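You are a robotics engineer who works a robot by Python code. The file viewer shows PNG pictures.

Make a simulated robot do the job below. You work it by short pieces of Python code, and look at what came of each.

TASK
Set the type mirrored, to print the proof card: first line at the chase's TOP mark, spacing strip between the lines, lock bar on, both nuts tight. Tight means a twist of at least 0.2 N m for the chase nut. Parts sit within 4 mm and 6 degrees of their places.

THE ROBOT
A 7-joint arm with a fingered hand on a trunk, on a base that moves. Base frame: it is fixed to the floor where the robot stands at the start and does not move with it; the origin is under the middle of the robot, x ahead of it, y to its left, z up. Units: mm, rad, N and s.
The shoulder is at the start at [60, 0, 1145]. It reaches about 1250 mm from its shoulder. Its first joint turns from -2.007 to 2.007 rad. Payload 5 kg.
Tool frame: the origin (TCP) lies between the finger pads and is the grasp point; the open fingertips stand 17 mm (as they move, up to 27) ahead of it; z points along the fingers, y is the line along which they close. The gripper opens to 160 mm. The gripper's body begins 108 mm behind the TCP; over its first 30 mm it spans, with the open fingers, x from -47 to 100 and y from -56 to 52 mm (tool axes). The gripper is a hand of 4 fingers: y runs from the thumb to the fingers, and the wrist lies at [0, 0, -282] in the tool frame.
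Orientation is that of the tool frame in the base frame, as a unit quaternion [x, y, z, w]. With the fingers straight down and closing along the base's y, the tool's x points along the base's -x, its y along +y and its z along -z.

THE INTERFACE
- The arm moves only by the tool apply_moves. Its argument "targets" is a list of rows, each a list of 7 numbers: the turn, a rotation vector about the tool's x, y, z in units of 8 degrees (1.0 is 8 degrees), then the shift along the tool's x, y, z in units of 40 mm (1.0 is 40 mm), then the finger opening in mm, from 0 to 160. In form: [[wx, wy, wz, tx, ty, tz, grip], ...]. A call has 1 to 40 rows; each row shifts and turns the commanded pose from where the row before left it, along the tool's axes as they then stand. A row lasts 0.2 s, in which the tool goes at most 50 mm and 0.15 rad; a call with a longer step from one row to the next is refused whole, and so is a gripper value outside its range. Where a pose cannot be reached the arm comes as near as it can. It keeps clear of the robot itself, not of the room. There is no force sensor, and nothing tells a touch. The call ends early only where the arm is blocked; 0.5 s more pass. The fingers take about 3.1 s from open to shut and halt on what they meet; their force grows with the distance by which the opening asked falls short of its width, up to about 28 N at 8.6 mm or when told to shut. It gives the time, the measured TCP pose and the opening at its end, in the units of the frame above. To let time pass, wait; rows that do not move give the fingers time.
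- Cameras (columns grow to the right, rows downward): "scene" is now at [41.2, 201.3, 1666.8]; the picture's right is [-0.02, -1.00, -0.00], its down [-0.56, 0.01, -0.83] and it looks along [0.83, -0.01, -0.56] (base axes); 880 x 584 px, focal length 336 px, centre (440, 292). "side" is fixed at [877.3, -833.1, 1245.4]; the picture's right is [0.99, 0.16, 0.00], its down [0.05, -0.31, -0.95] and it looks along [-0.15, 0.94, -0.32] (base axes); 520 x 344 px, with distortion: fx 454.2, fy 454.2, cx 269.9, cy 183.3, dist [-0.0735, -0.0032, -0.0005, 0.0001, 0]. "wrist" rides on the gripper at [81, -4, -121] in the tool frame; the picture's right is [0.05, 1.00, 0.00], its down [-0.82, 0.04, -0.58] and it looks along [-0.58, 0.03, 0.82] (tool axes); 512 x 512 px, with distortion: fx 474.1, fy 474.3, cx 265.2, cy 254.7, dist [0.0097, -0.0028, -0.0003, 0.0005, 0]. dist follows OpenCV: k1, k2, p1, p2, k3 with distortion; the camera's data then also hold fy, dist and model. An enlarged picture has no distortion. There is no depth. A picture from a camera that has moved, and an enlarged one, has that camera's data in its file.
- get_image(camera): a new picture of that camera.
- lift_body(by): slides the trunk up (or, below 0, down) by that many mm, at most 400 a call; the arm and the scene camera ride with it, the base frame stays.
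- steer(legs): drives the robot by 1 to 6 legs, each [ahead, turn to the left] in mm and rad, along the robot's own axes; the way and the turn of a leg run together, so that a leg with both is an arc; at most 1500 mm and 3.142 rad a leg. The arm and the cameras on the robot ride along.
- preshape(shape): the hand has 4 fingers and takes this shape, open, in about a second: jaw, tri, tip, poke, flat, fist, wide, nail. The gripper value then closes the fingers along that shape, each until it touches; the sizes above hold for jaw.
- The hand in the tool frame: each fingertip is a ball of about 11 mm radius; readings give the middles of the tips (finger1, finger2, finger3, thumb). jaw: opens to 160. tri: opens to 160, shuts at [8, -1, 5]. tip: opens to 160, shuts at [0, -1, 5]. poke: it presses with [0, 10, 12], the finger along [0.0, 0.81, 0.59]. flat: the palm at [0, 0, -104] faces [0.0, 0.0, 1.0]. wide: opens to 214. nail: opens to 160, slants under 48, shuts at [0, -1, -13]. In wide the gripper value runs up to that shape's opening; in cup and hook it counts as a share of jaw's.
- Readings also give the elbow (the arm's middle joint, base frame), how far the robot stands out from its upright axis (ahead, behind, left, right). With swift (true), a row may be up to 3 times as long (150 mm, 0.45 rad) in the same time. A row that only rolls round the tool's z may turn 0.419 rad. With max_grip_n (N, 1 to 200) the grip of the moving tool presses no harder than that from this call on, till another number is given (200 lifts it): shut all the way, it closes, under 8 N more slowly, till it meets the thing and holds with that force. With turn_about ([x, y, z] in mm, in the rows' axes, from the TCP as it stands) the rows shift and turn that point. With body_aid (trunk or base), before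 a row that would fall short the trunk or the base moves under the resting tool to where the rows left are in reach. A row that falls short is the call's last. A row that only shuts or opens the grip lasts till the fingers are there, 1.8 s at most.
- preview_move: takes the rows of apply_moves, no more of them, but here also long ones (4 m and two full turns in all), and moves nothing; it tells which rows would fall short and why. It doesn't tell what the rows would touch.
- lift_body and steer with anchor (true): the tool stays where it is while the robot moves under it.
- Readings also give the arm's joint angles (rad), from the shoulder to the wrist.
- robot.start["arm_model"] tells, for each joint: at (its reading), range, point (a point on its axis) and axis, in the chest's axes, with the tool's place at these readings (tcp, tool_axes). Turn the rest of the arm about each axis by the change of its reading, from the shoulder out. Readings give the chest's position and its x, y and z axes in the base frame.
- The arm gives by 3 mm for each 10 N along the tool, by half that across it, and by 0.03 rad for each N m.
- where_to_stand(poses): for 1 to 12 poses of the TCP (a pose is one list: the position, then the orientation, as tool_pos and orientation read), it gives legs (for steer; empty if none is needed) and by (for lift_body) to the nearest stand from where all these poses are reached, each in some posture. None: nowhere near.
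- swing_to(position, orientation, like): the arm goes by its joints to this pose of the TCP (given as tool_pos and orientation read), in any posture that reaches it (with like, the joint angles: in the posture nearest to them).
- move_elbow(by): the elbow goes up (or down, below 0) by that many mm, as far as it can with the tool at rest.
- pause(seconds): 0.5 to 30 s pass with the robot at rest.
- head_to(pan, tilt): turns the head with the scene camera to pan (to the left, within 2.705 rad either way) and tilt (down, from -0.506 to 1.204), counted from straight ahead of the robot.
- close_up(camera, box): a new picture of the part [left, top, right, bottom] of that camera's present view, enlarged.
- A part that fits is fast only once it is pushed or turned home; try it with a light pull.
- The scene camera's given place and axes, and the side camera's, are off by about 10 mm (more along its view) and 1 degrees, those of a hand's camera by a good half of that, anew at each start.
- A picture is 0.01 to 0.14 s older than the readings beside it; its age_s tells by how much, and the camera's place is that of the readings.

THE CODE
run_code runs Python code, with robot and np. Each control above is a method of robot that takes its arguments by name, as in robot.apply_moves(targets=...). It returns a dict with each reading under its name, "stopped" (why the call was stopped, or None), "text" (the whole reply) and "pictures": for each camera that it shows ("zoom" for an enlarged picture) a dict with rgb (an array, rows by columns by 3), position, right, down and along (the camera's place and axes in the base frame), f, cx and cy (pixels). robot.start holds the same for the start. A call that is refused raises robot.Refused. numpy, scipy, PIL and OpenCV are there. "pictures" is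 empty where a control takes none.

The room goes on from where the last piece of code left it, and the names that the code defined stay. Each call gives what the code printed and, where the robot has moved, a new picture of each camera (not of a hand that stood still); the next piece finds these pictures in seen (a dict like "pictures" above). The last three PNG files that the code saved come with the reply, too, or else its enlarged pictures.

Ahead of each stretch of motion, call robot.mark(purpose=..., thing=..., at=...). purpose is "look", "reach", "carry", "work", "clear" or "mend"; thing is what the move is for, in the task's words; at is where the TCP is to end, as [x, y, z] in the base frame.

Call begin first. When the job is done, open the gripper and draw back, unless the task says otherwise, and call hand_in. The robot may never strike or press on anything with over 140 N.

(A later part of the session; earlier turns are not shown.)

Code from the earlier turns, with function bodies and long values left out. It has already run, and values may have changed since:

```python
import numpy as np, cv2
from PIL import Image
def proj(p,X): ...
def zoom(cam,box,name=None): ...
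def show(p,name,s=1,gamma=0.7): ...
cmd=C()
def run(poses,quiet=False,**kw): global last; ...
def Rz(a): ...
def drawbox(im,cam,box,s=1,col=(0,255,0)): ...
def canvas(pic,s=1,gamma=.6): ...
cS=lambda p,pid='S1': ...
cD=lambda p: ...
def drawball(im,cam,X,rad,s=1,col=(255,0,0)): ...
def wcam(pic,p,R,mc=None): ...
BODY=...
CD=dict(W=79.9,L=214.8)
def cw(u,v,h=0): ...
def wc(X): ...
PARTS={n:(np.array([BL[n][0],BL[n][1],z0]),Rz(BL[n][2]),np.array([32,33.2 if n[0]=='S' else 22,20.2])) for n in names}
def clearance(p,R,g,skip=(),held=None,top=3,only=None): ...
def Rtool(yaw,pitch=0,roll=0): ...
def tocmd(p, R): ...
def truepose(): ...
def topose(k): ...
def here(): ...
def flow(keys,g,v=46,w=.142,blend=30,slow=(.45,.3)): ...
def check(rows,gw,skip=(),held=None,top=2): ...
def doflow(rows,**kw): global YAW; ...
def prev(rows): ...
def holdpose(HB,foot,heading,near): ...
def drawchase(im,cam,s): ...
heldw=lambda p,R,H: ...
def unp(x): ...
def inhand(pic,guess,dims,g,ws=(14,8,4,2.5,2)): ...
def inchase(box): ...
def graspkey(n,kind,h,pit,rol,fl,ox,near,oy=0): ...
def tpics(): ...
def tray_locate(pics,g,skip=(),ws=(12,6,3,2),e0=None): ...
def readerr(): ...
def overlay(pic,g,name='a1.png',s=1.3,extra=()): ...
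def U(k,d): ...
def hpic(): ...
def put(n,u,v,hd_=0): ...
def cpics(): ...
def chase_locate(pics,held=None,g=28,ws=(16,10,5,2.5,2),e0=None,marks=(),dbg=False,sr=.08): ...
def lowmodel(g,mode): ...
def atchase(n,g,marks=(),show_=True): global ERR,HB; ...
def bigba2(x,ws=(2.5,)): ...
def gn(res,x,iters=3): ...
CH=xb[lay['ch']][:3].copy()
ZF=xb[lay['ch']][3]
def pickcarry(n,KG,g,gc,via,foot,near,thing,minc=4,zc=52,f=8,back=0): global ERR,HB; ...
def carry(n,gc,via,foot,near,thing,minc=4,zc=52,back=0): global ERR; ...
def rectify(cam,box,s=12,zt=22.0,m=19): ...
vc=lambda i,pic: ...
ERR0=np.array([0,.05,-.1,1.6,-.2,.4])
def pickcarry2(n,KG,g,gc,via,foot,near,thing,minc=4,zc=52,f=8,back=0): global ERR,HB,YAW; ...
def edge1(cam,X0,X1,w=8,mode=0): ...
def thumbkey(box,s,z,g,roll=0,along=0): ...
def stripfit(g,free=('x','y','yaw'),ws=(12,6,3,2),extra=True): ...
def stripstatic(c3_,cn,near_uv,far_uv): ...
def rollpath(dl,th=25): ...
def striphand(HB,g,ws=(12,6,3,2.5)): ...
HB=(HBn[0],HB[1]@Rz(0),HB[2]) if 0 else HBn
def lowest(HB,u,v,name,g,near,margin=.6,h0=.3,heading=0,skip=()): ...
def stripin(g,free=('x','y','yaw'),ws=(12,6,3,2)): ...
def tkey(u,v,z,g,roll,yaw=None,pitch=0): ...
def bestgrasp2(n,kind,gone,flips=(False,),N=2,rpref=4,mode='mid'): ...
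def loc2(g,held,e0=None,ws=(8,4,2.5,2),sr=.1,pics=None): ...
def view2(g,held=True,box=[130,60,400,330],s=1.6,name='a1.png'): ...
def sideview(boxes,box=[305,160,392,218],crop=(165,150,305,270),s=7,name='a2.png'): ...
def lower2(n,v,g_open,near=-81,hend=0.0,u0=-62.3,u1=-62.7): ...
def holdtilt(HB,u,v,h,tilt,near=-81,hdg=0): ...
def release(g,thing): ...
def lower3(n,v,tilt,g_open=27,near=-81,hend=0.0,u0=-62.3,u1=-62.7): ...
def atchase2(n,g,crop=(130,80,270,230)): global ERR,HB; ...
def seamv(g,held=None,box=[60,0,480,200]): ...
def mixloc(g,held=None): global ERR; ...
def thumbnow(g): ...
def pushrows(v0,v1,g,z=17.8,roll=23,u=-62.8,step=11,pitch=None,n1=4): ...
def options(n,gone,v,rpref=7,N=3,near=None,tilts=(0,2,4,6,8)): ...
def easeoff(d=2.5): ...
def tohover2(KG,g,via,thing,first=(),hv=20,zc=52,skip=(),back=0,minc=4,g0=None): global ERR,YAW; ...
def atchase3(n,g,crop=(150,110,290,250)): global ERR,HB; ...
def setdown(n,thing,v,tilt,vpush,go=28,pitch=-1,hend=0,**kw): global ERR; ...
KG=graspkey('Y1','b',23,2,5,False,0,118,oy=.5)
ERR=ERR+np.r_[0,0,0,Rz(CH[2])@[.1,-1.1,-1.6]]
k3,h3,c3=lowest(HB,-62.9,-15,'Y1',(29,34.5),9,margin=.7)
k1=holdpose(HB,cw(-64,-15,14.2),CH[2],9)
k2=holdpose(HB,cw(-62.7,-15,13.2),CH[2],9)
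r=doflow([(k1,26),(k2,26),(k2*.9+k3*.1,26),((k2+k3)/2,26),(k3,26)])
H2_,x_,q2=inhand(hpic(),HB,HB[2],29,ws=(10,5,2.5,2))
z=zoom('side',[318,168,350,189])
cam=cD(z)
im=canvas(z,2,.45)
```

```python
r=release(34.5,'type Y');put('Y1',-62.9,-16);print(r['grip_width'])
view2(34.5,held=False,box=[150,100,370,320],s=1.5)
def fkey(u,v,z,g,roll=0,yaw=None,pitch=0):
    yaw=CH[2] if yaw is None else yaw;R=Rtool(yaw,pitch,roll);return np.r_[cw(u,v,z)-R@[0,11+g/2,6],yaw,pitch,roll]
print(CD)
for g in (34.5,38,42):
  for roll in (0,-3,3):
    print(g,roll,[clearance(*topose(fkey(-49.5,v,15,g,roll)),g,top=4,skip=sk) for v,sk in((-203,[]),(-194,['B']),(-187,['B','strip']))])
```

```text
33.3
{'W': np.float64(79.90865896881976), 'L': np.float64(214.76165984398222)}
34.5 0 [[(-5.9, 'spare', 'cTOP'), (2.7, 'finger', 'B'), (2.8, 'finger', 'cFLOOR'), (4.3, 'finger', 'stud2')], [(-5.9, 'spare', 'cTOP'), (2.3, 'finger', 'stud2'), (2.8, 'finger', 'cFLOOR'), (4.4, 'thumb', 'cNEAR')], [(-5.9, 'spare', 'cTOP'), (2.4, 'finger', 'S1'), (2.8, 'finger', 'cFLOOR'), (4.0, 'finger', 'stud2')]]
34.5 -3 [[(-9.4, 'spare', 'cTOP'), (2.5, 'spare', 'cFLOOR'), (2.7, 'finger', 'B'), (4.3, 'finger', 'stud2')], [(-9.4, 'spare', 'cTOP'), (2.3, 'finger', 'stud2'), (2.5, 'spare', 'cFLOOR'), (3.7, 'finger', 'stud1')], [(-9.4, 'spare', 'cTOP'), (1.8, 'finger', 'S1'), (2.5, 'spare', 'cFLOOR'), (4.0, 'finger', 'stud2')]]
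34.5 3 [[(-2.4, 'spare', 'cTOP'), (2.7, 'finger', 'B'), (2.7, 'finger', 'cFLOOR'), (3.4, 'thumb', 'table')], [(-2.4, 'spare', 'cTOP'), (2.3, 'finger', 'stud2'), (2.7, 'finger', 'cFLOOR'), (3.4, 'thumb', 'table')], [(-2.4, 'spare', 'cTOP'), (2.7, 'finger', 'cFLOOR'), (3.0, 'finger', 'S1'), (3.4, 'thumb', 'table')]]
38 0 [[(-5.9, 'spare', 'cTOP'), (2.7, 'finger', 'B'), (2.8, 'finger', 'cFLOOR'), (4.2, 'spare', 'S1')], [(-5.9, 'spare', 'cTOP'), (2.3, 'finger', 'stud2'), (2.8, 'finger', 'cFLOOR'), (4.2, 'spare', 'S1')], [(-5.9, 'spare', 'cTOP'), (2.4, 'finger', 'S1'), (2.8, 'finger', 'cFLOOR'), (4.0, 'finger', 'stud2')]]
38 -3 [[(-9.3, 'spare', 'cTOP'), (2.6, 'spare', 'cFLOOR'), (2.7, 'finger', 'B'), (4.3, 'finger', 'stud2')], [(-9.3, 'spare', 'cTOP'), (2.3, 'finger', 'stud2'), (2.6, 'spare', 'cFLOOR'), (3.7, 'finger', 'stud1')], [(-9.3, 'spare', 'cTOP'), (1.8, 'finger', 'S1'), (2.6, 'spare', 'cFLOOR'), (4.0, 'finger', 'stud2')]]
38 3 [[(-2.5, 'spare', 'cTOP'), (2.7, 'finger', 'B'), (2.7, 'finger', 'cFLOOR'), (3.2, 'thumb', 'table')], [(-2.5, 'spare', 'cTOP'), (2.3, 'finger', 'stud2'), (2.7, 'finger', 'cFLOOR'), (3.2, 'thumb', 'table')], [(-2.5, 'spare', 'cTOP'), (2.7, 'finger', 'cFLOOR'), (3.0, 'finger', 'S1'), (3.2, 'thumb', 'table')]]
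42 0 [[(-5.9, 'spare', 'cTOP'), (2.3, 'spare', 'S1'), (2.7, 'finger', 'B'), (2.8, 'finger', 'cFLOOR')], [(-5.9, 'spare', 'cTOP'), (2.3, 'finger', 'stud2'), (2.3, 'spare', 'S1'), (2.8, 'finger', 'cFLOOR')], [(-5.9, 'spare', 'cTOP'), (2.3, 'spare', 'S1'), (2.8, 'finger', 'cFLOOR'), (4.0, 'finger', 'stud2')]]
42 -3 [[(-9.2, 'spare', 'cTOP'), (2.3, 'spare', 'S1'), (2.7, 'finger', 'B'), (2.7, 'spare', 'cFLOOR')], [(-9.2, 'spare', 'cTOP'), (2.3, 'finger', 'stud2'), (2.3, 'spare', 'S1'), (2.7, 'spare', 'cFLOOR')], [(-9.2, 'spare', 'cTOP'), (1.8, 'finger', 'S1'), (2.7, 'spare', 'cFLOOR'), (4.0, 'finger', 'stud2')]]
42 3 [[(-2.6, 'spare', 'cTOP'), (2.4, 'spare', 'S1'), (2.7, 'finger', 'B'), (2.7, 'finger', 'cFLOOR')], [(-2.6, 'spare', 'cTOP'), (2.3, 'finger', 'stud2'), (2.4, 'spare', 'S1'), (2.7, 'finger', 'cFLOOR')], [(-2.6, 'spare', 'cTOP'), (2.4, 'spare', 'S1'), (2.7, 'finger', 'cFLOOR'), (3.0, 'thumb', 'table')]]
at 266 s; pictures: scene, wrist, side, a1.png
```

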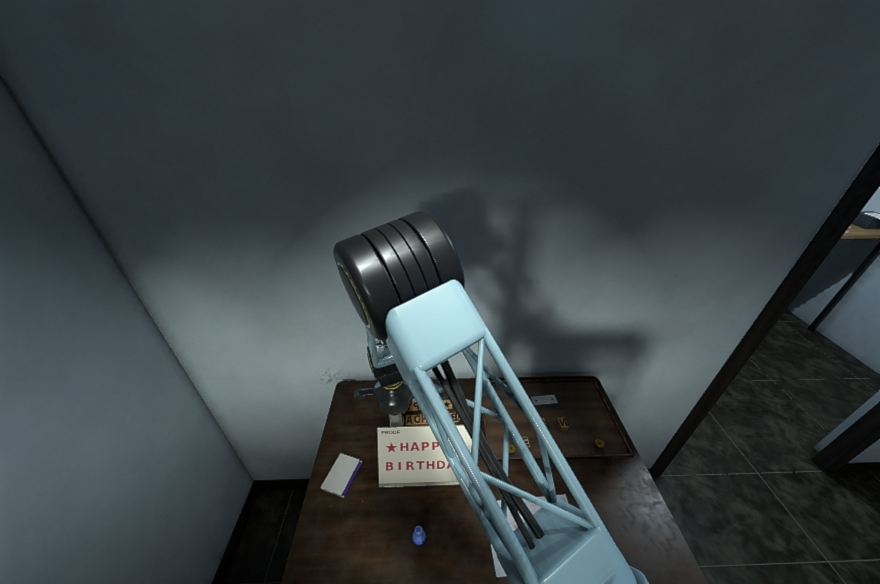

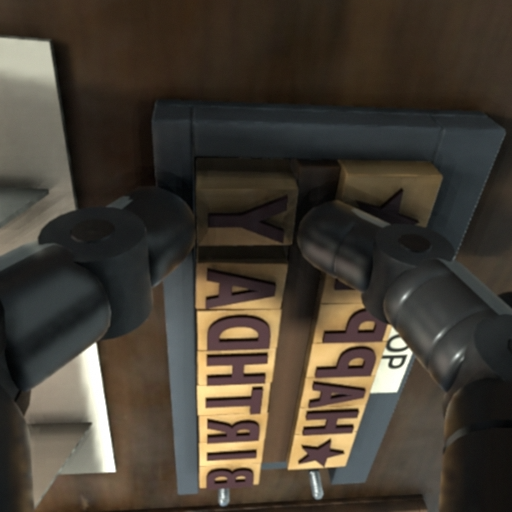

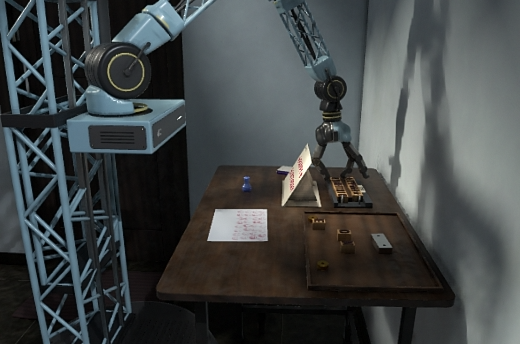

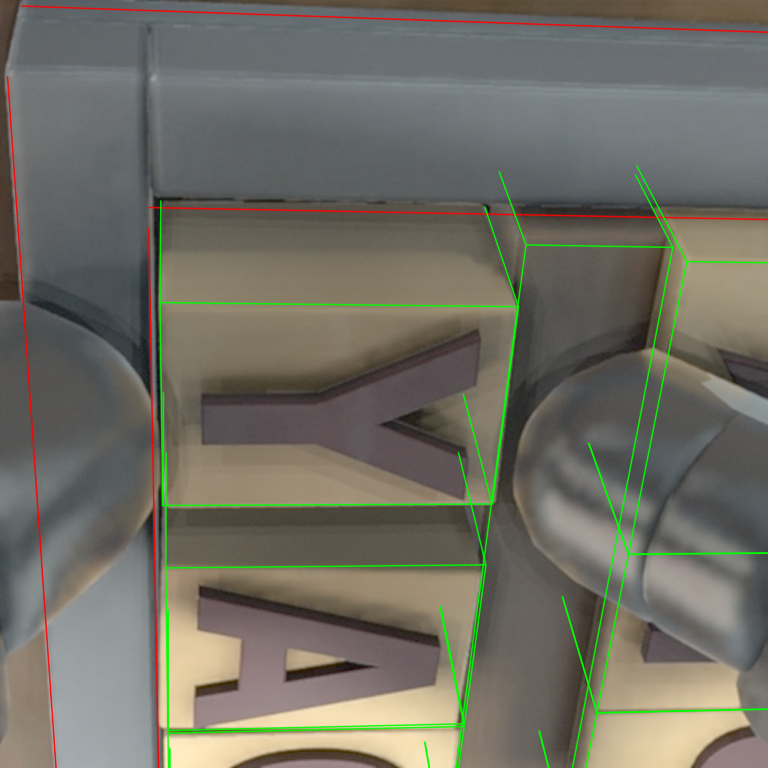

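```python
print(last['fingertips'])
KP=fkey(-49.5,-205,15.5,37,1)
h=here();k1=U(h,26);k1[:3]+=Rz(CH[2])@[0,-4,0];k2=U(KP,42);k2[:3]+=Rz(CH[2])@[0,4,0]
SP=BODY.pop('spare')
try:
    rows=flow([k1,k2,U(KP,16)],lambda s:34.5 if s<.12 else 37,v=40,blend=22)
    print(check(rows,37),prev(rows),clearance(*topose(KP),37,top=6))
finally: BODY['spare']=SP
```

```text
[[29.9, 94.9, 5.4], [0.1, 25.2, 6.3], [-30.2, 94.3, 5.7], [0.5, -28.9, 5.0]]
([(5.5, 'finger', 'stud2', 8), (7.6, 'finger', 'S2', 1), (8.3, 'finger', 'B', 8), (8.4, 'thumb', 'Y1', 1), (8.7, 'thumb', 'cNEAR', 1), (9.2, 'thumb', 'card', 6)], 8) every row is in reach [(3.3, 'finger', 'cFLOOR'), (4.7, 'finger', 'B'), (5.3, 'finger', 'stud2'), (6.0, 'thumb', 'table'), (6.7, 'thumb', 'cNEAR'), (8.0, 'finger', 'stud1')]
at 266 s; pictures: scene, wrist, side
```

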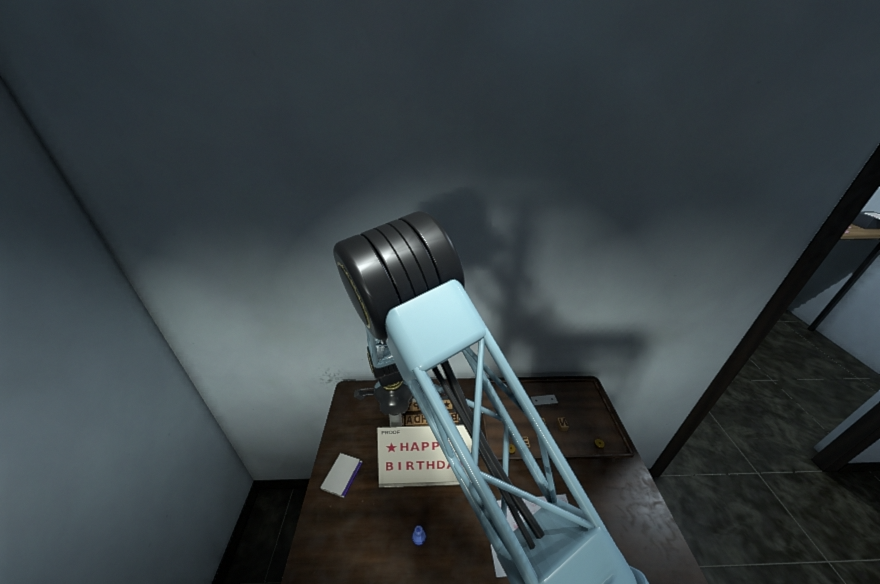

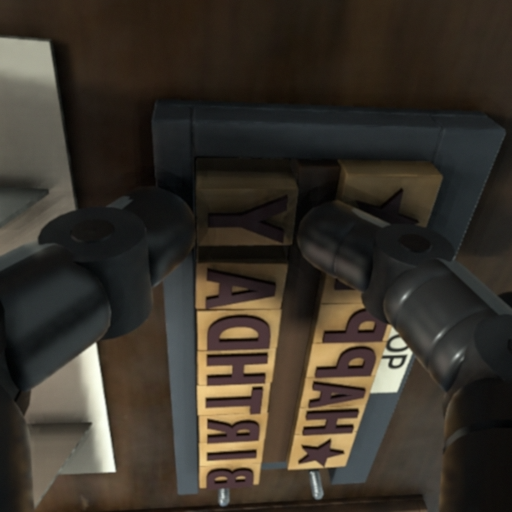

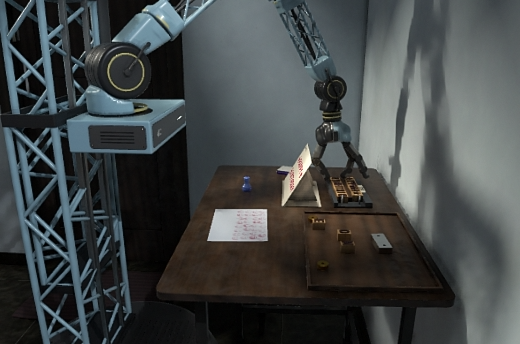

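```python
k2=U(KP,40);k2[:3]+=Rz(CH[2])@[4,4,0];k1[:3]+=Rz(CH[2])@[2,0,0]
rows=flow([k1,k2,U(KP,16)],lambda s:34.5 if s<.12 else 38,v=36,blend=20)
SP=BODY.pop('spare')
try: print(check(rows,38))
finally: BODY['spare']=SP
robot.mark(purpose='reach',thing='line 2 (type B)',at=[float(x) for x in KP[:3]])
e0=ERR.copy();P=[]
for i,(q,gg) in enumerate(rows):
    ERR=e0+(np.array([0,-.1,-.05,2.3,.8,1.2])-e0)*min(1,i/(len(rows)*.6));P.append((*tocmd(*topose(q)),gg))
r=run(P);YAW=rows[-1][0][3];print(r['fingertips'])
cp=cpics();e,q=chase_locate(cp,None,38,e0=(readerr()+ERR)/2);print(e,q,readerr());ERR=e
p,R=truepose();print('finger',wc(p+R@[0,30,6]))
view2(38,held=False,box=[100,20,420,340],s=1.6)
z=zoom('side',[305,160,392,218]);cam=cD(z);im=canvas(z,2,.5);drawchase(im,cam,2);drawball(im,cam,p+R@[0,30,6],11,2);drawball(im,cam,p+R@[0,-32,4],13,2);Image.fromarray(im).save('a2.png')
```

```text
([(6.0, 'finger', 'stud2', 9), (6.1, 'finger', 'S2', 1), (7.5, 'thumb', 'Y1', 1), (7.6, 'thumb', 'cNEAR', 1), (8.3, 'finger', 'B', 9), (10.4, 'thumb', 'rib-28', 1)], 9)
t 268.6 pos [884.8, 418.9, 791.9] dp [2.5  1.19 0.56] dr [ 0.34 -0.29 -0.22] grip 38.5 q [-0.281, 0.747, -0.101, 2.004, 0.192, 0.379, -0.017] stopped None
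[[29.5, 124.8, -15.1], [-0.1, 29.2, 6.8], [-31.0, 125.0, -14.8], [-0.1, -30.4, 4.2]]
[ 0.34 -0.28 -0.14  1.61  1.08 -0.49] (28, 0.46) [ 0.34 -0.29 -0.22  2.5   1.19  0.56]
finger [ -49.61 -204.63   29.94]
at 269 s; pictures: scene, wrist, side, a1.png, a2.png
```

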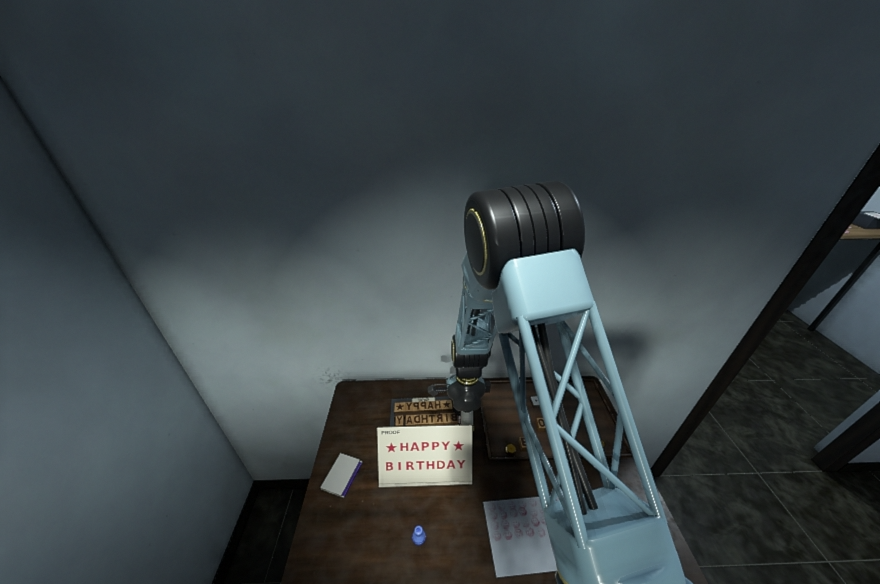

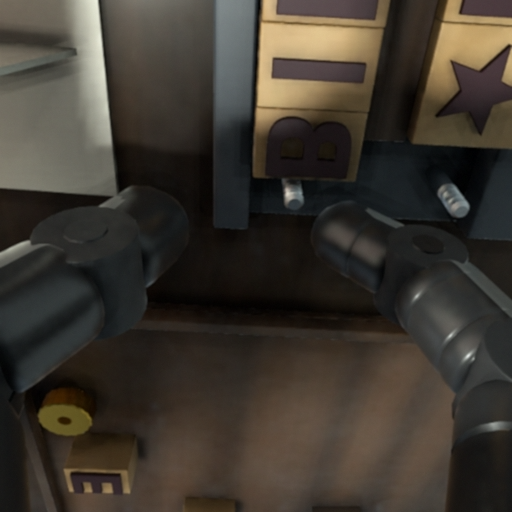

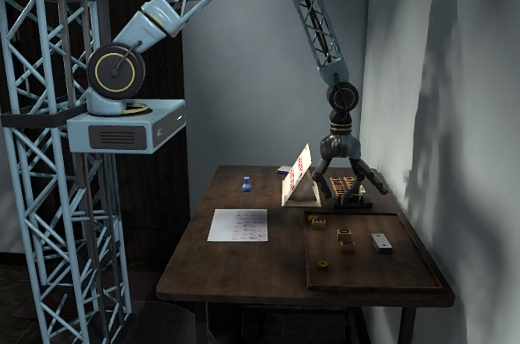

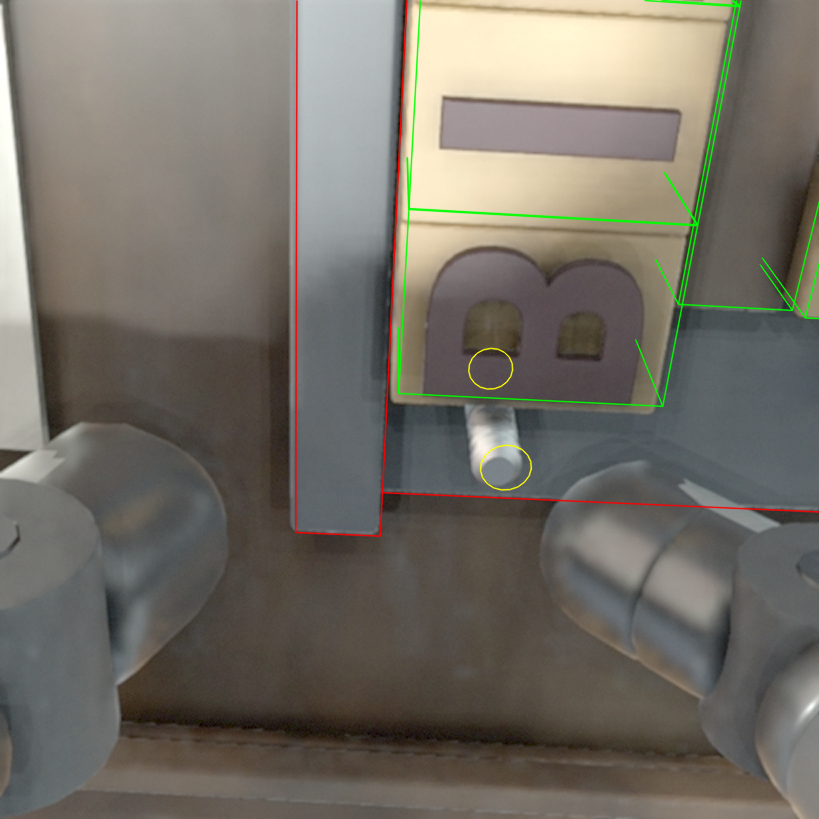

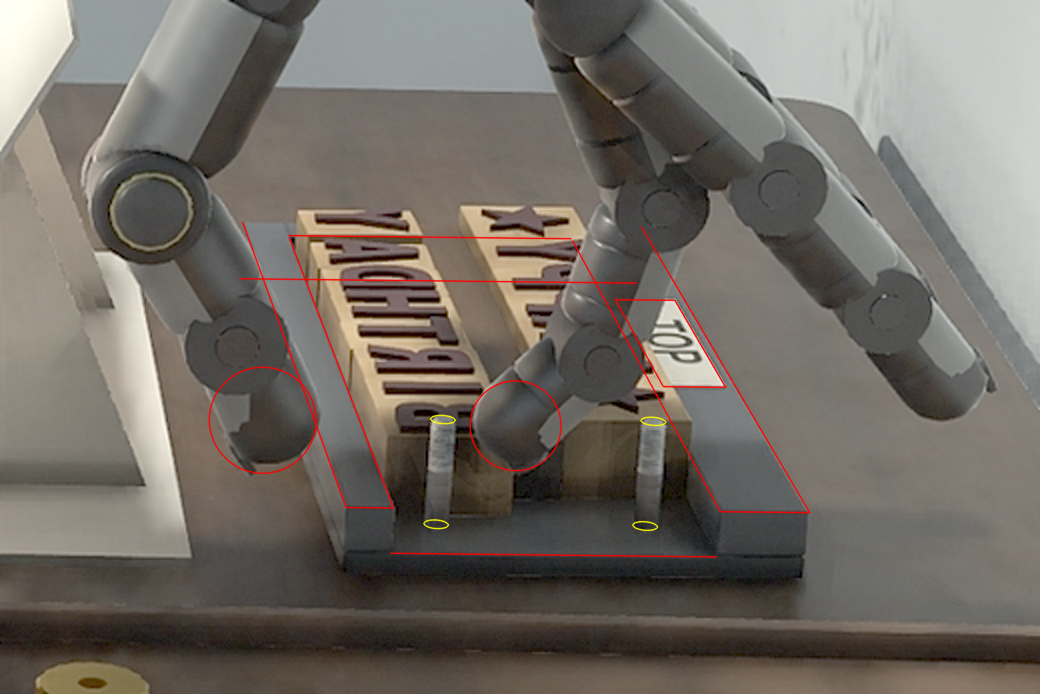

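```python
kA=fkey(-50.3,-204.6,15.6,38,1)
rows=[((here()+kA)/2,38),(kA,38)]+[(fkey(-50.3,v,15.6,38,1),38) for v in(-203,-198.5,-194,-190,-187.8,-186.8)]
robot.mark(purpose='work',thing='line 2',at=[float(x) for x in rows[-1][0][:3]])
r=doflow(rows);print(r['fingertips'],readerr())
for i,n in enumerate(('Y1','A2','D','H1','T','R','I','B')): put(n,-63.3,-11.05-22.07*i)
cp=cpics();e,q=chase_locate(cp,None,38,e0=(readerr()+ERR)/2);print(e,q,readerr());ERR=e
p,R=truepose();print('finger',wc(p+R@[0,30,6]))
view2(38,held=False,box=[200,60,500,360],s=1.6)
z=zoom('scene',[380,380,480,446]);show(z,'a2.png')
```

```text
t 270.5 pos [881.4, 435.6, 779.4] dp [2.62 0.42 2.27] dr [ 0.16 -0.03 -0.23] grip 38.5 q [-0.319, 0.777, -0.11, 1.984, 0.194, 0.38, 0.014] stopped None
[[29.5, 124.8, -15.1], [-0.1, 29.2, 6.8], [-31.0, 125.0, -14.8], [-0.1, -30.4, 4.2]] [ 0.16 -0.03 -0.23  2.62  0.42  2.27]
[ 0.14 -0.03 -0.3   2.87 -0.65  0.09] (39, 0.41) [ 0.16 -0.03 -0.23  2.62  0.42  2.27]
finger [ -49.36 -188.81   16.04]
at 271 s; pictures: scene, wrist, side, a1.png, a2.png
```

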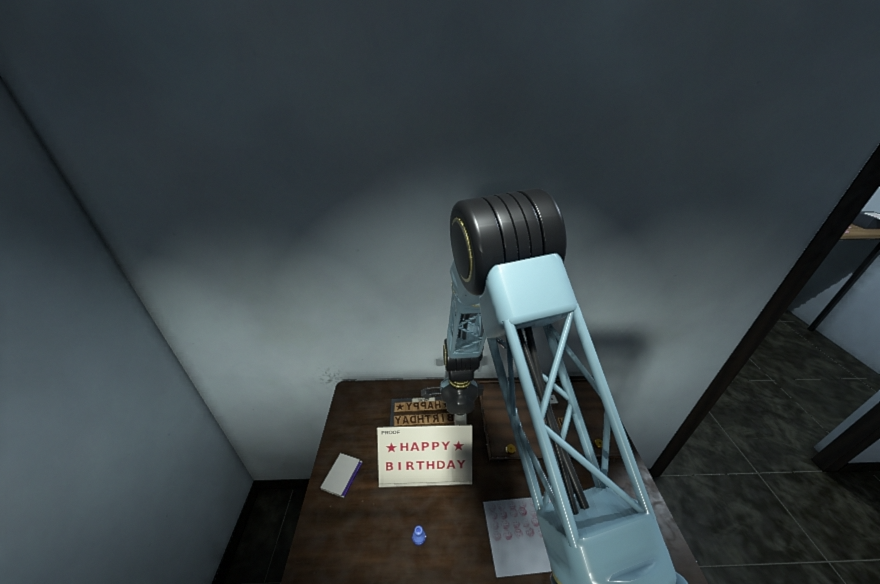

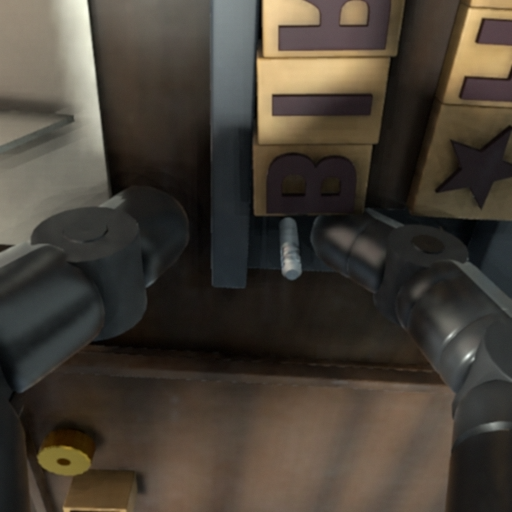

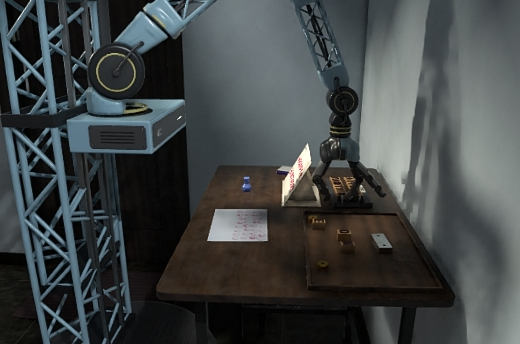

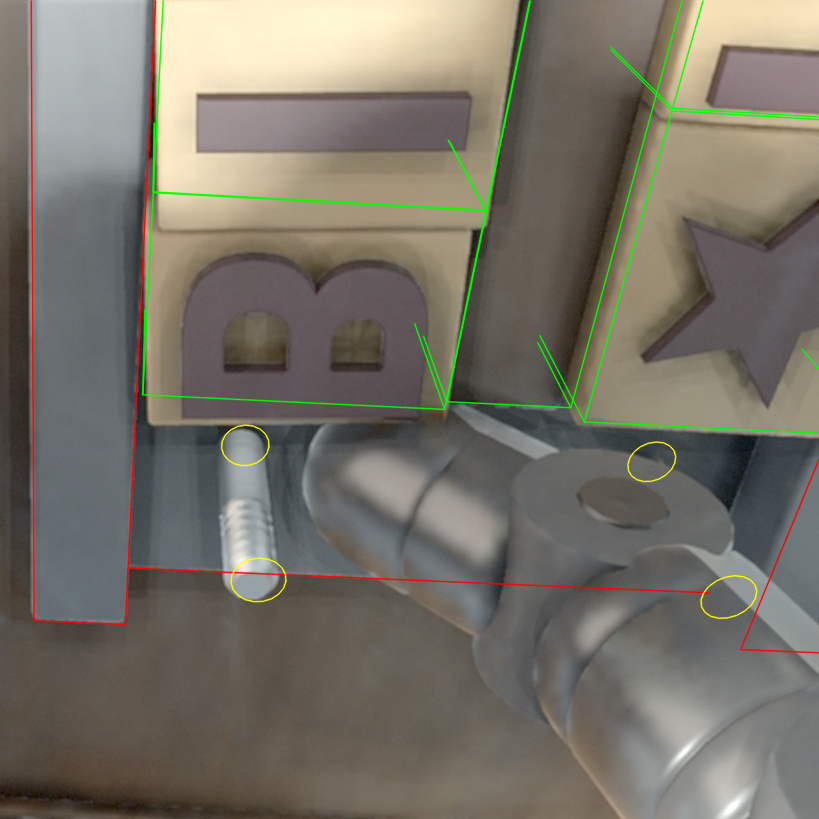

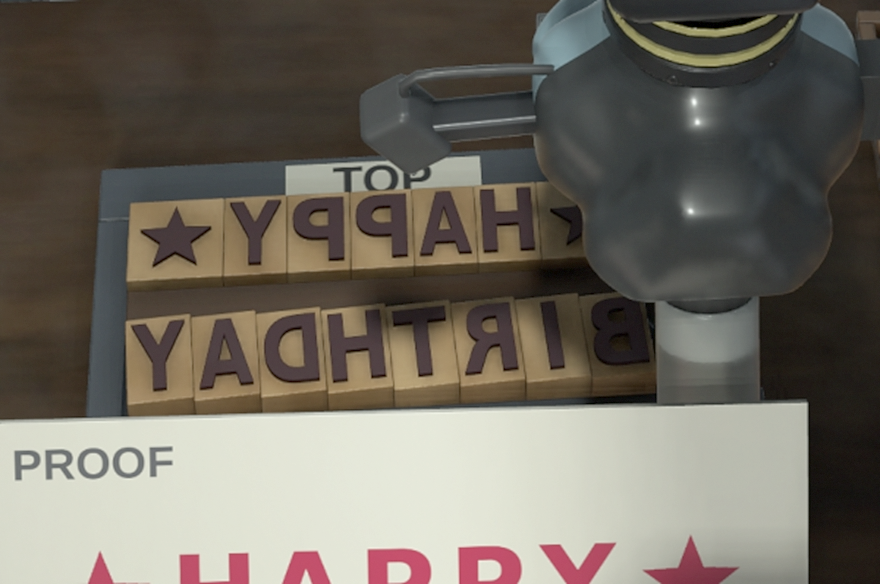

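```python
rows=[(fkey(-50,-187.3,15.8,38,1),38),(fkey(-51,-186,15.8,38,1),38),(fkey(-52,-185.3,15.8,38,1),38)]
robot.mark(purpose='work',thing='line 2',at=[float(x) for x in rows[-1][0][:3]])
r=doflow(rows);print(r['fingertips'],readerr())
cp=cpics();e,q=chase_locate(cp,None,38,e0=(readerr()+ERR)/2);print(e,q,readerr());ERRp=ERR.copy();ERR=e
p,R=truepose();print('finger',wc(p+R@[0,30,6]))
view2(38,held=False,box=[200,20,500,320],s=1.6)
z=zoom('scene',[385,392,465,445]);show(z,'a2.png')
```

```text
t 271.6 pos [880.0, 436.4, 779.5] dp [ 4.4  -1.72  2.76] dr [-0.19  0.05 -0.64] grip 39.1 q [-0.328, 0.775, -0.112, 1.991, 0.195, 0.374, 0.023] stopped None
[[29.5, 124.8, -15.1], [0.5, 30.5, 7.4], [-31.0, 125.0, -14.8], [-0.1, -30.4, 4.2]] [-0.19  0.05 -0.64  4.4  -1.72  2.76]
[-0.19  0.06 -0.68  3.27 -2.49 -0.5 ] (42, 0.75) [-0.19  0.05 -0.64  4.4  -1.72  2.76]
finger [ -51.92 -187.41   15.13]
at 272 s; pictures: scene, wrist, side, a1.png, a2.png
```

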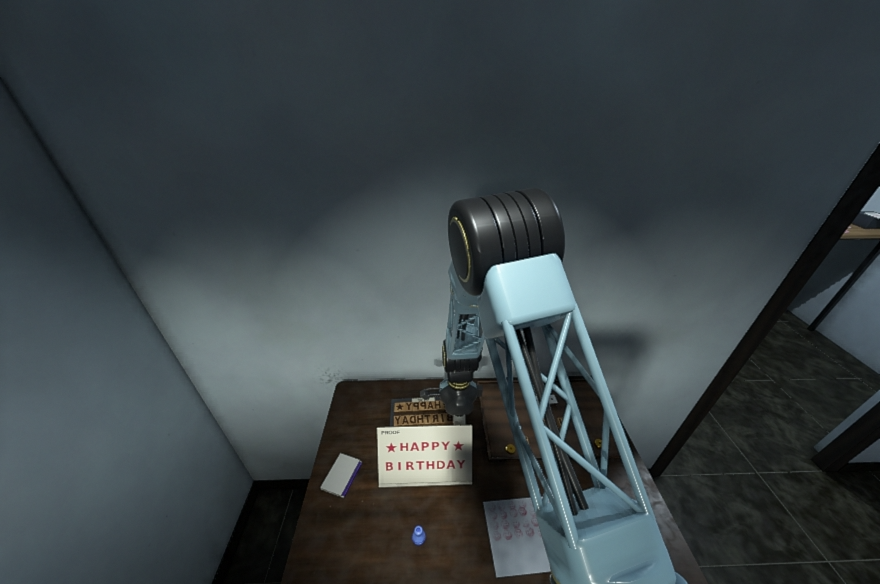

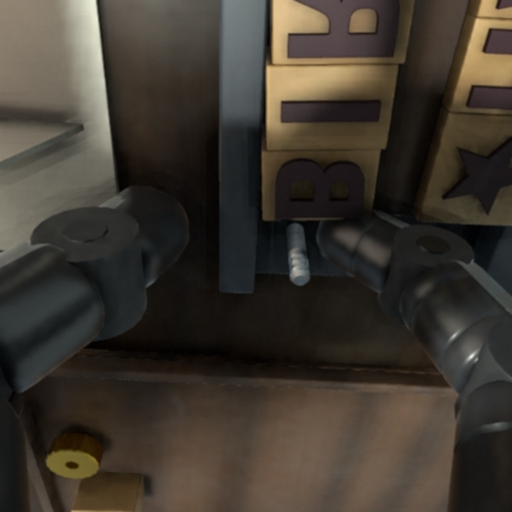

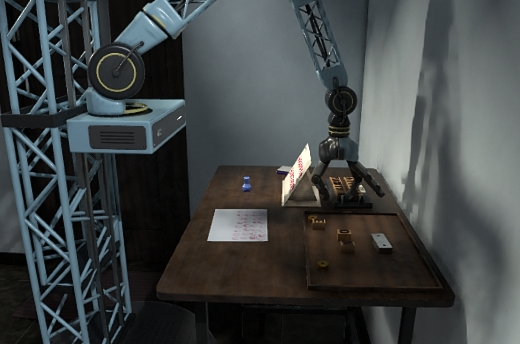

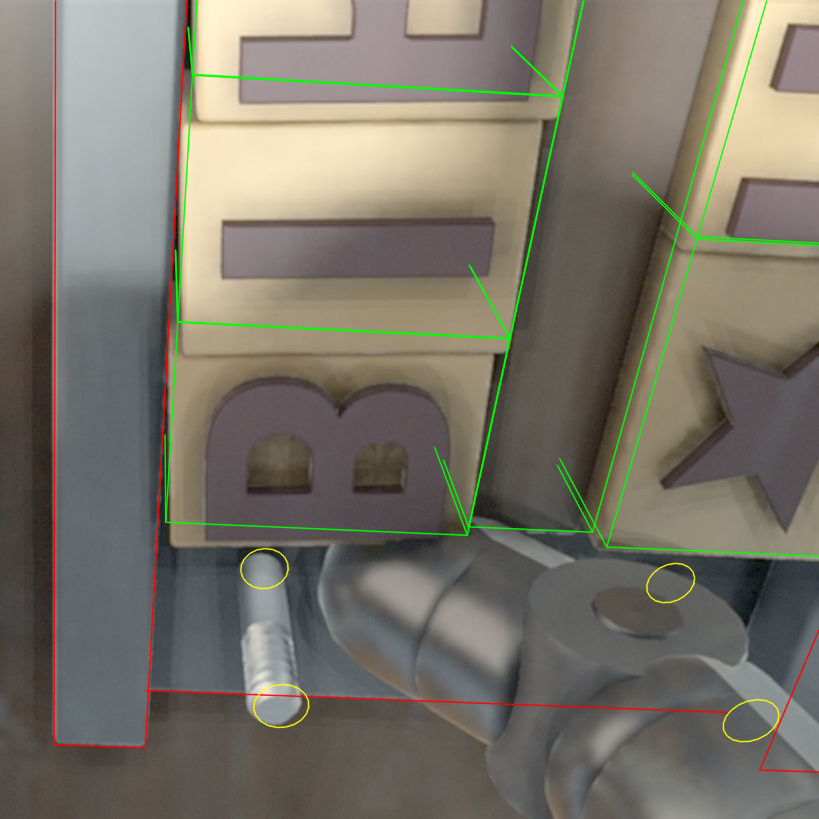

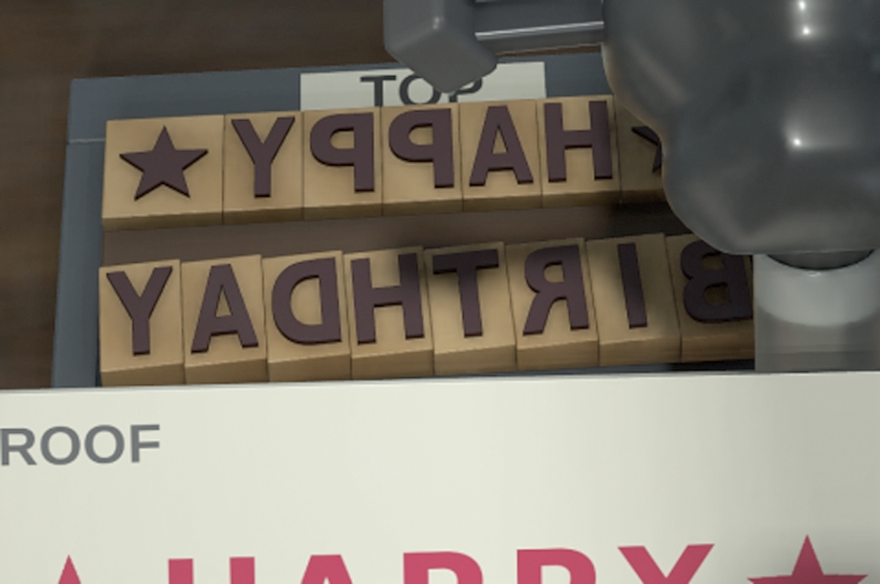

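```python
ERR=np.array([.14,-.03,-.3,2.9,-.2,.3])
for i,n in enumerate(('Y1','A2','D','H1','T','R','I','B')): put(n,-63.0,-12.1-22.16*i,3.7)
c,Rb,d=PARTS['strip'];PARTS['strip']=(cw(-39.1,-88.7),Rb,d)
KG=graspkey('bar','b',18.2,0,.5,False,0,102);print(KG,clearance(*topose(KG),0,skip=['bar'],top=4,only=lowmodel(86,'both')))
k0=fkey(-49.5,-192,19,38,1);k1=fkey(-46,-196,62,38,2,yaw=12)
SP=BODY.pop('spare')
try: r=tohover2(KG,86,[[945,300,836,60,0,1]],'lock bar',first=[k0,k1],minc=1.5,skip=['B','strip'],hv=18)
finally: BODY['spare']=SP
```

```text
[993.65 166.9  777.54 101.72  -0.     0.5 ] [(3.7, 'thumb', 'tray'), (7.0, 'thumb', 'table'), (46.8, 'spare', 'O'), (48.3, 'spare', 'rim1')]
clear [(-5.2, 'finger', 'stud1', 1), (-4.0, 'thumb', 'card', 2), (1.3, 'finger', 'S1', 1), (8.4, 'thumb', 'cardbase', 1), (13.7, 'thumb', 'table', 1)] 15 every row is in reach
Traceback (most recent call last):
  File "code139", line 7, in <module>
    try: r=tohover2(KG,86,[[945,300,836,60,0,1]],'lock bar',first=[k0,k1],minc=1.5,skip=['B','strip'],hv=18)
           ~~~~~~~~^^^^^^^^^^^^^^^^^^^^^^^^^^^^^^^^^^^^^^^^^^^^^^^^^^^^^^^^^^^^^^^^^^^^^^^^^^^^^^^^^^^^^^^^^
  File "code111", line 12, in tohover2
    if t!='every row is in reach' or (c2 and c2[0][0]<minc): raise RuntimeError('not safe')
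                                                             ^^^^^^^^^^^^^^^^^^^^^^^^^^^^^^
RuntimeError: not safe
at 272 s; pictures: scene, wrist, side
```

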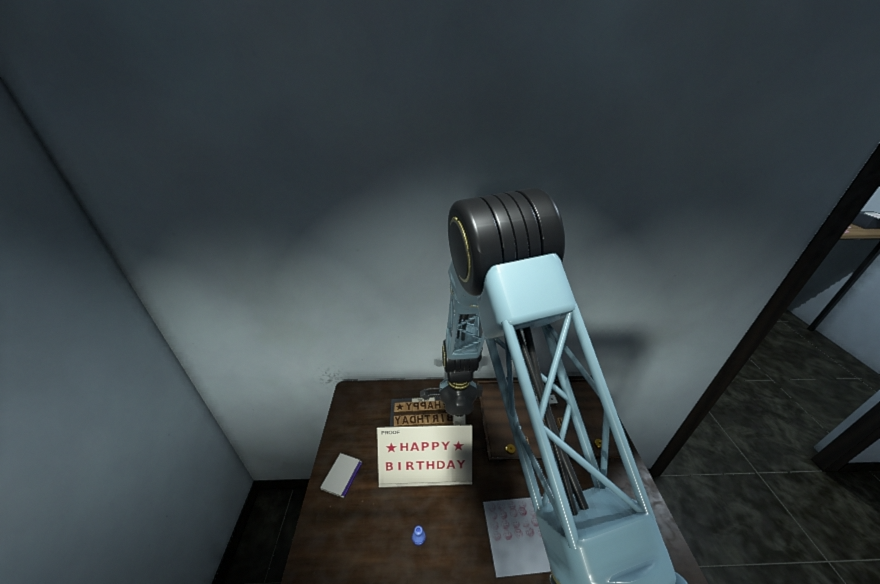

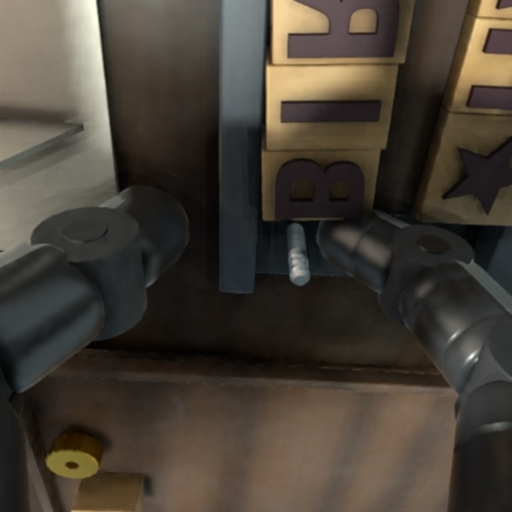

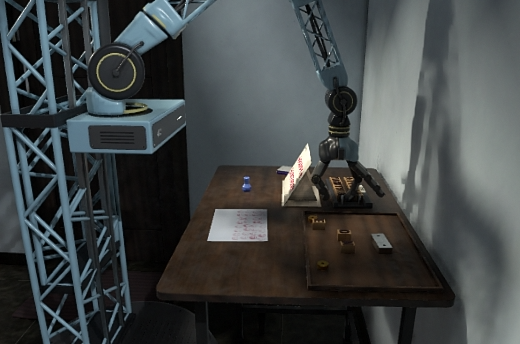

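```python
def check2(rows,skip=(),held=None,top=6,dg=0,nospare=False):
    out={};Q=[(here(),cmd.g)]+list(rows)
    if nospare: SP=BODY.pop('spare')
    try:
        for i in range(1,len(Q)):
            for f in (.5,1):
                for d,a,b in clearance(*topose(Q[i-1][0]+(Q[i][0]-Q[i-1][0])*f),Q[i-1][1]+(Q[i][1]-Q[i-1][1])*f+dg,skip=list(skip)+['tray'],held=held,top=6):
                    if (a,b) not in out or d<out[(a,b)][0]: out[(a,b)]=(d,i)
    finally:
        if nospare: BODY['spare']=SP
    return sorted([(d,a,b,i) for (a,b),(d,i) in out.items()])[:top],len(rows)
def fade(rows,e1,frac=.6,**kw):
    global ERR,YAW
    e0=ERR.copy();P=[]
    for i,(q,gg) in enumerate(rows):
        ERR=e0+(np.array(e1)-e0)*min(1,i/(len(rows)*frac));P.append((*tocmd(*topose(q)),gg))
    r=run(P,**kw);YAW=rows[-1][0][3];return r
rows=flow([k0,k1,[945,300,836,60,0,1],U(KG,53),U(KG,18)],lambda s:38 if s<.3 else min(86,38+(s-.3)*110))
c,n=check2(rows,nospare=True);print(c,n,prev(rows))
if min(x[0] for x in c if x[2] not in('B','strip'))<1: raise RuntimeError
robot.mark(purpose='reach',thing='lock bar',at=[float(x) for x in KG[:3]])
r=fade(rows,ERR0)
tp=tpics();e,q=tray_locate(tp,86,e0=(readerr()+ERR0)/2);print(e,q,readerr());ERR=e
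overlay(zoom('wrist',[60,20,460,420]),86,s=1.6,extra=[PARTS['bar']])
z=zoom('scene',[385,388,475,448]);show(z,'a2.png')
z=zoom('side',[305,160,392,218]);show(z,'a3.png',1.6)
```

```text
[(1.1, 'finger', 'B', 1), (2.6, 'finger', 'stud2', 1), (4.0, 'finger', 'strip', 1), (8.8, 'finger', 'S1', 1), (10.6, 'finger', 'stud1', 1), (11.4, 'thumb', 'cNEAR', 1)] 15 every row is in reach
t 275.1 pos [992.4, 167.7, 798.8] dp [0.35 0.6  3.66] dr [ 0.18  0.13 -0.35] grip 84.6 q [0.45, 0.862, 0.311, 1.754, -0.403, 0.592, -1.562] stopped None
[ 0.13  0.16 -0.65  1.26 -0.22  2.17] (43, 0.43) [ 0.18  0.13 -0.35  0.35  0.6   3.66]
at 275 s; pictures: scene, wrist, side, a1.png, a2.png, a3.png
```

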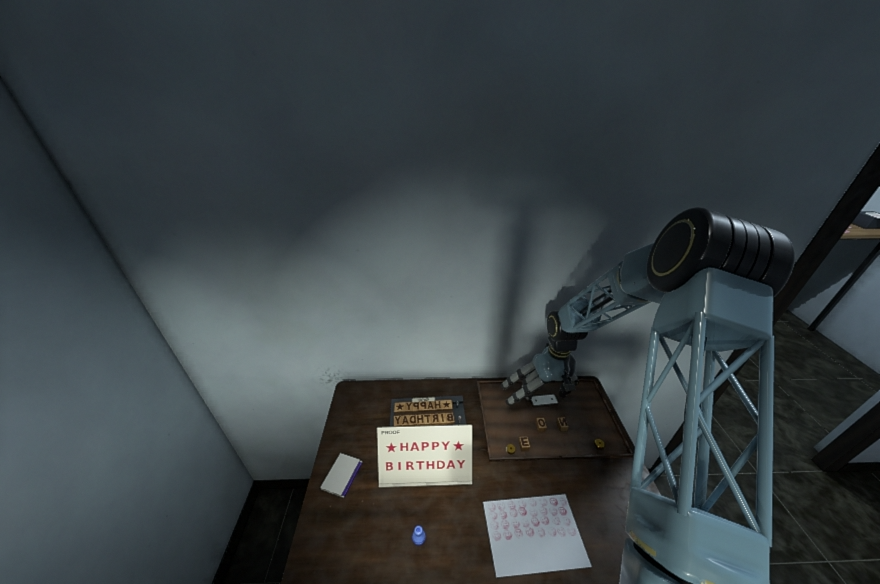

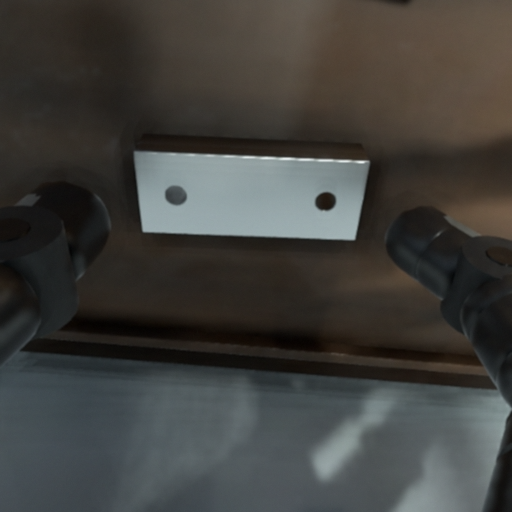

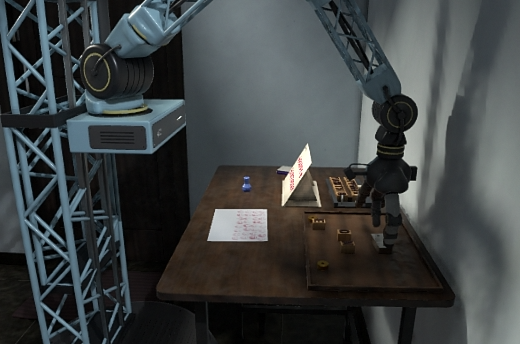

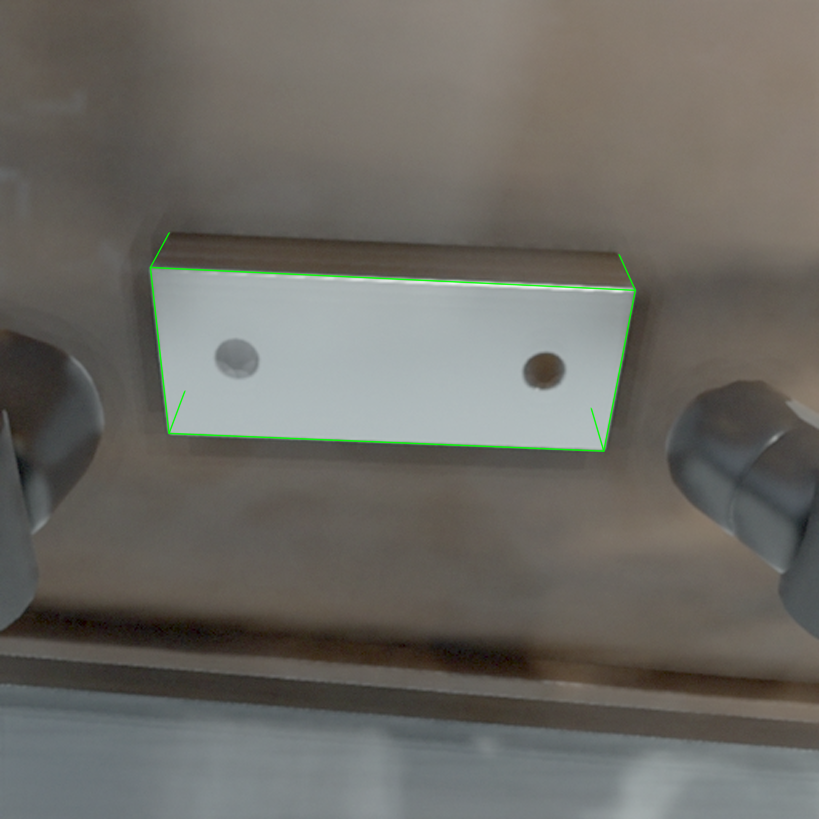

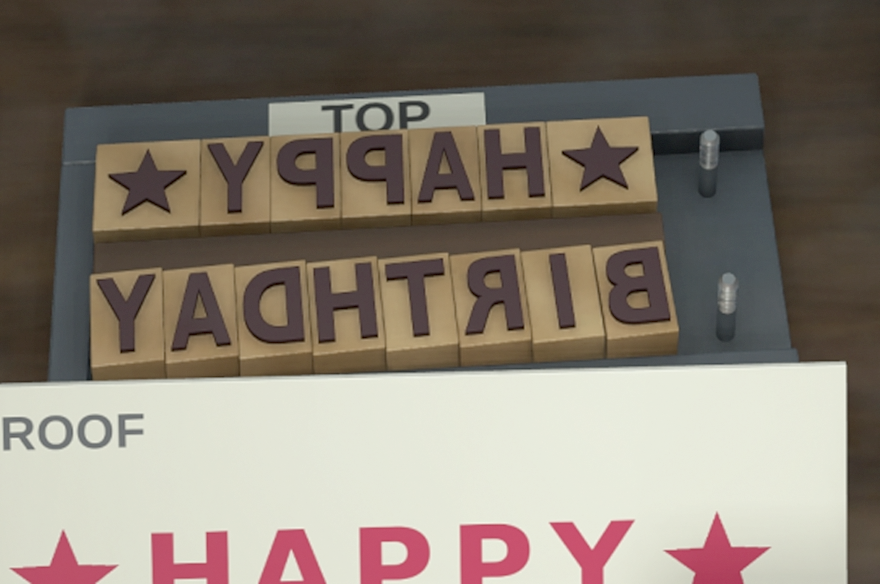

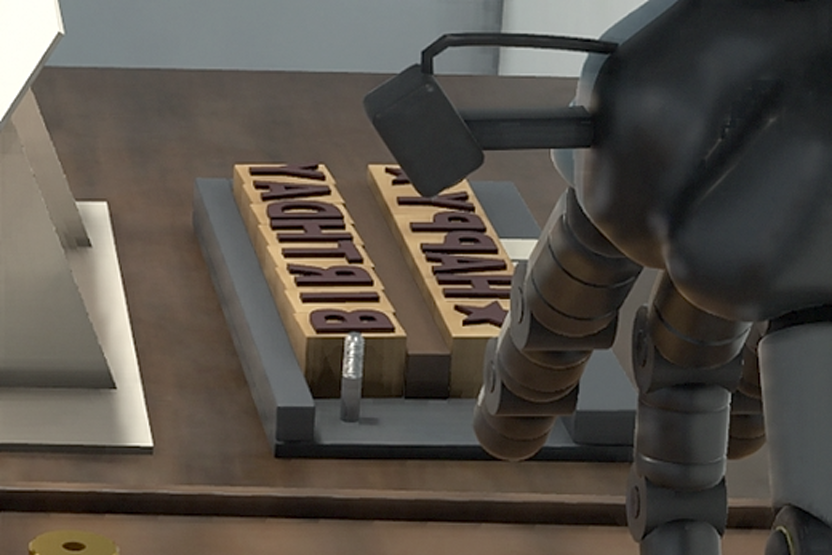

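```python
from scipy.ndimage import map_coordinates
def rect(cam,fn,xs,ys,gamma=.6):
    X,Y=np.meshgrid(xs,ys);P=fn(X.ravel(),Y.ravel());uv=proj(cam,P)
    im=np.stack([map_coordinates(cam['rgb'][...,k].astype(float),[uv[:,1]-.5,uv[:,0]-.5],order=1) for k in range(3)],1).reshape(len(ys),len(xs),3)
    return np.ascontiguousarray((255*(im/255)**gamma).astype(np.uint8))
chasefn=lambda h:(lambda v,u:np.array([CH[0],CH[1],ZF])+np.c_[u,v,np.full(len(u),h)]@Rz(CH[2]).T)
zs=[zoom('scene',[385,388,475,448]) for _ in range(4)];z=dict(zs[0]);z['rgb']=np.mean([q['rgb'] for q in zs],0)
cam=cS(z);S=5;vs=np.arange(8,-200,-1/S);us=np.arange(6,-86,-1/S)
im=rect(cam,chasefn(20.3),vs,us)
for v in np.arange(0,-178,-22.1): cv2.line(im,(int((8-v)*S),int(44*S)),(int((8-v)*S),int(50*S)),(0,255,0),1);cv2.line(im,(int((8-v)*S),int(86*S)),(int((8-v)*S),int(92*S)),(0,255,0),1)
Image.fromarray(im).save('a1.png')
zb=zoom('wrist',[125,70,385,330]);camb=wcam(zb,*truepose());c,Rb,d=PARTS['bar']
barfn=lambda a,b:c+np.c_[a,b,np.full(len(a),d[2])]@Rb.T
S=12;im=rect(camb,barfn,np.arange(-42,42,1/S),np.arange(19,-19,-1/S),.8)
for s_ in(-26,26): cv2.circle(im,(int((42+s_)*S),19*S),3*S,(0,255,0),1,cv2.LINE_AA)
cv2.rectangle(im,(int((42-d[0]/2)*S),int((19-d[1]/2)*S)),(int((42+d[0]/2)*S),int((19+d[1]/2)*S)),(255,0,0),1)
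Image.fromarray(im).save('a2.png')
```

```text
at 275 s; pictures: a1.png, a2.png
```

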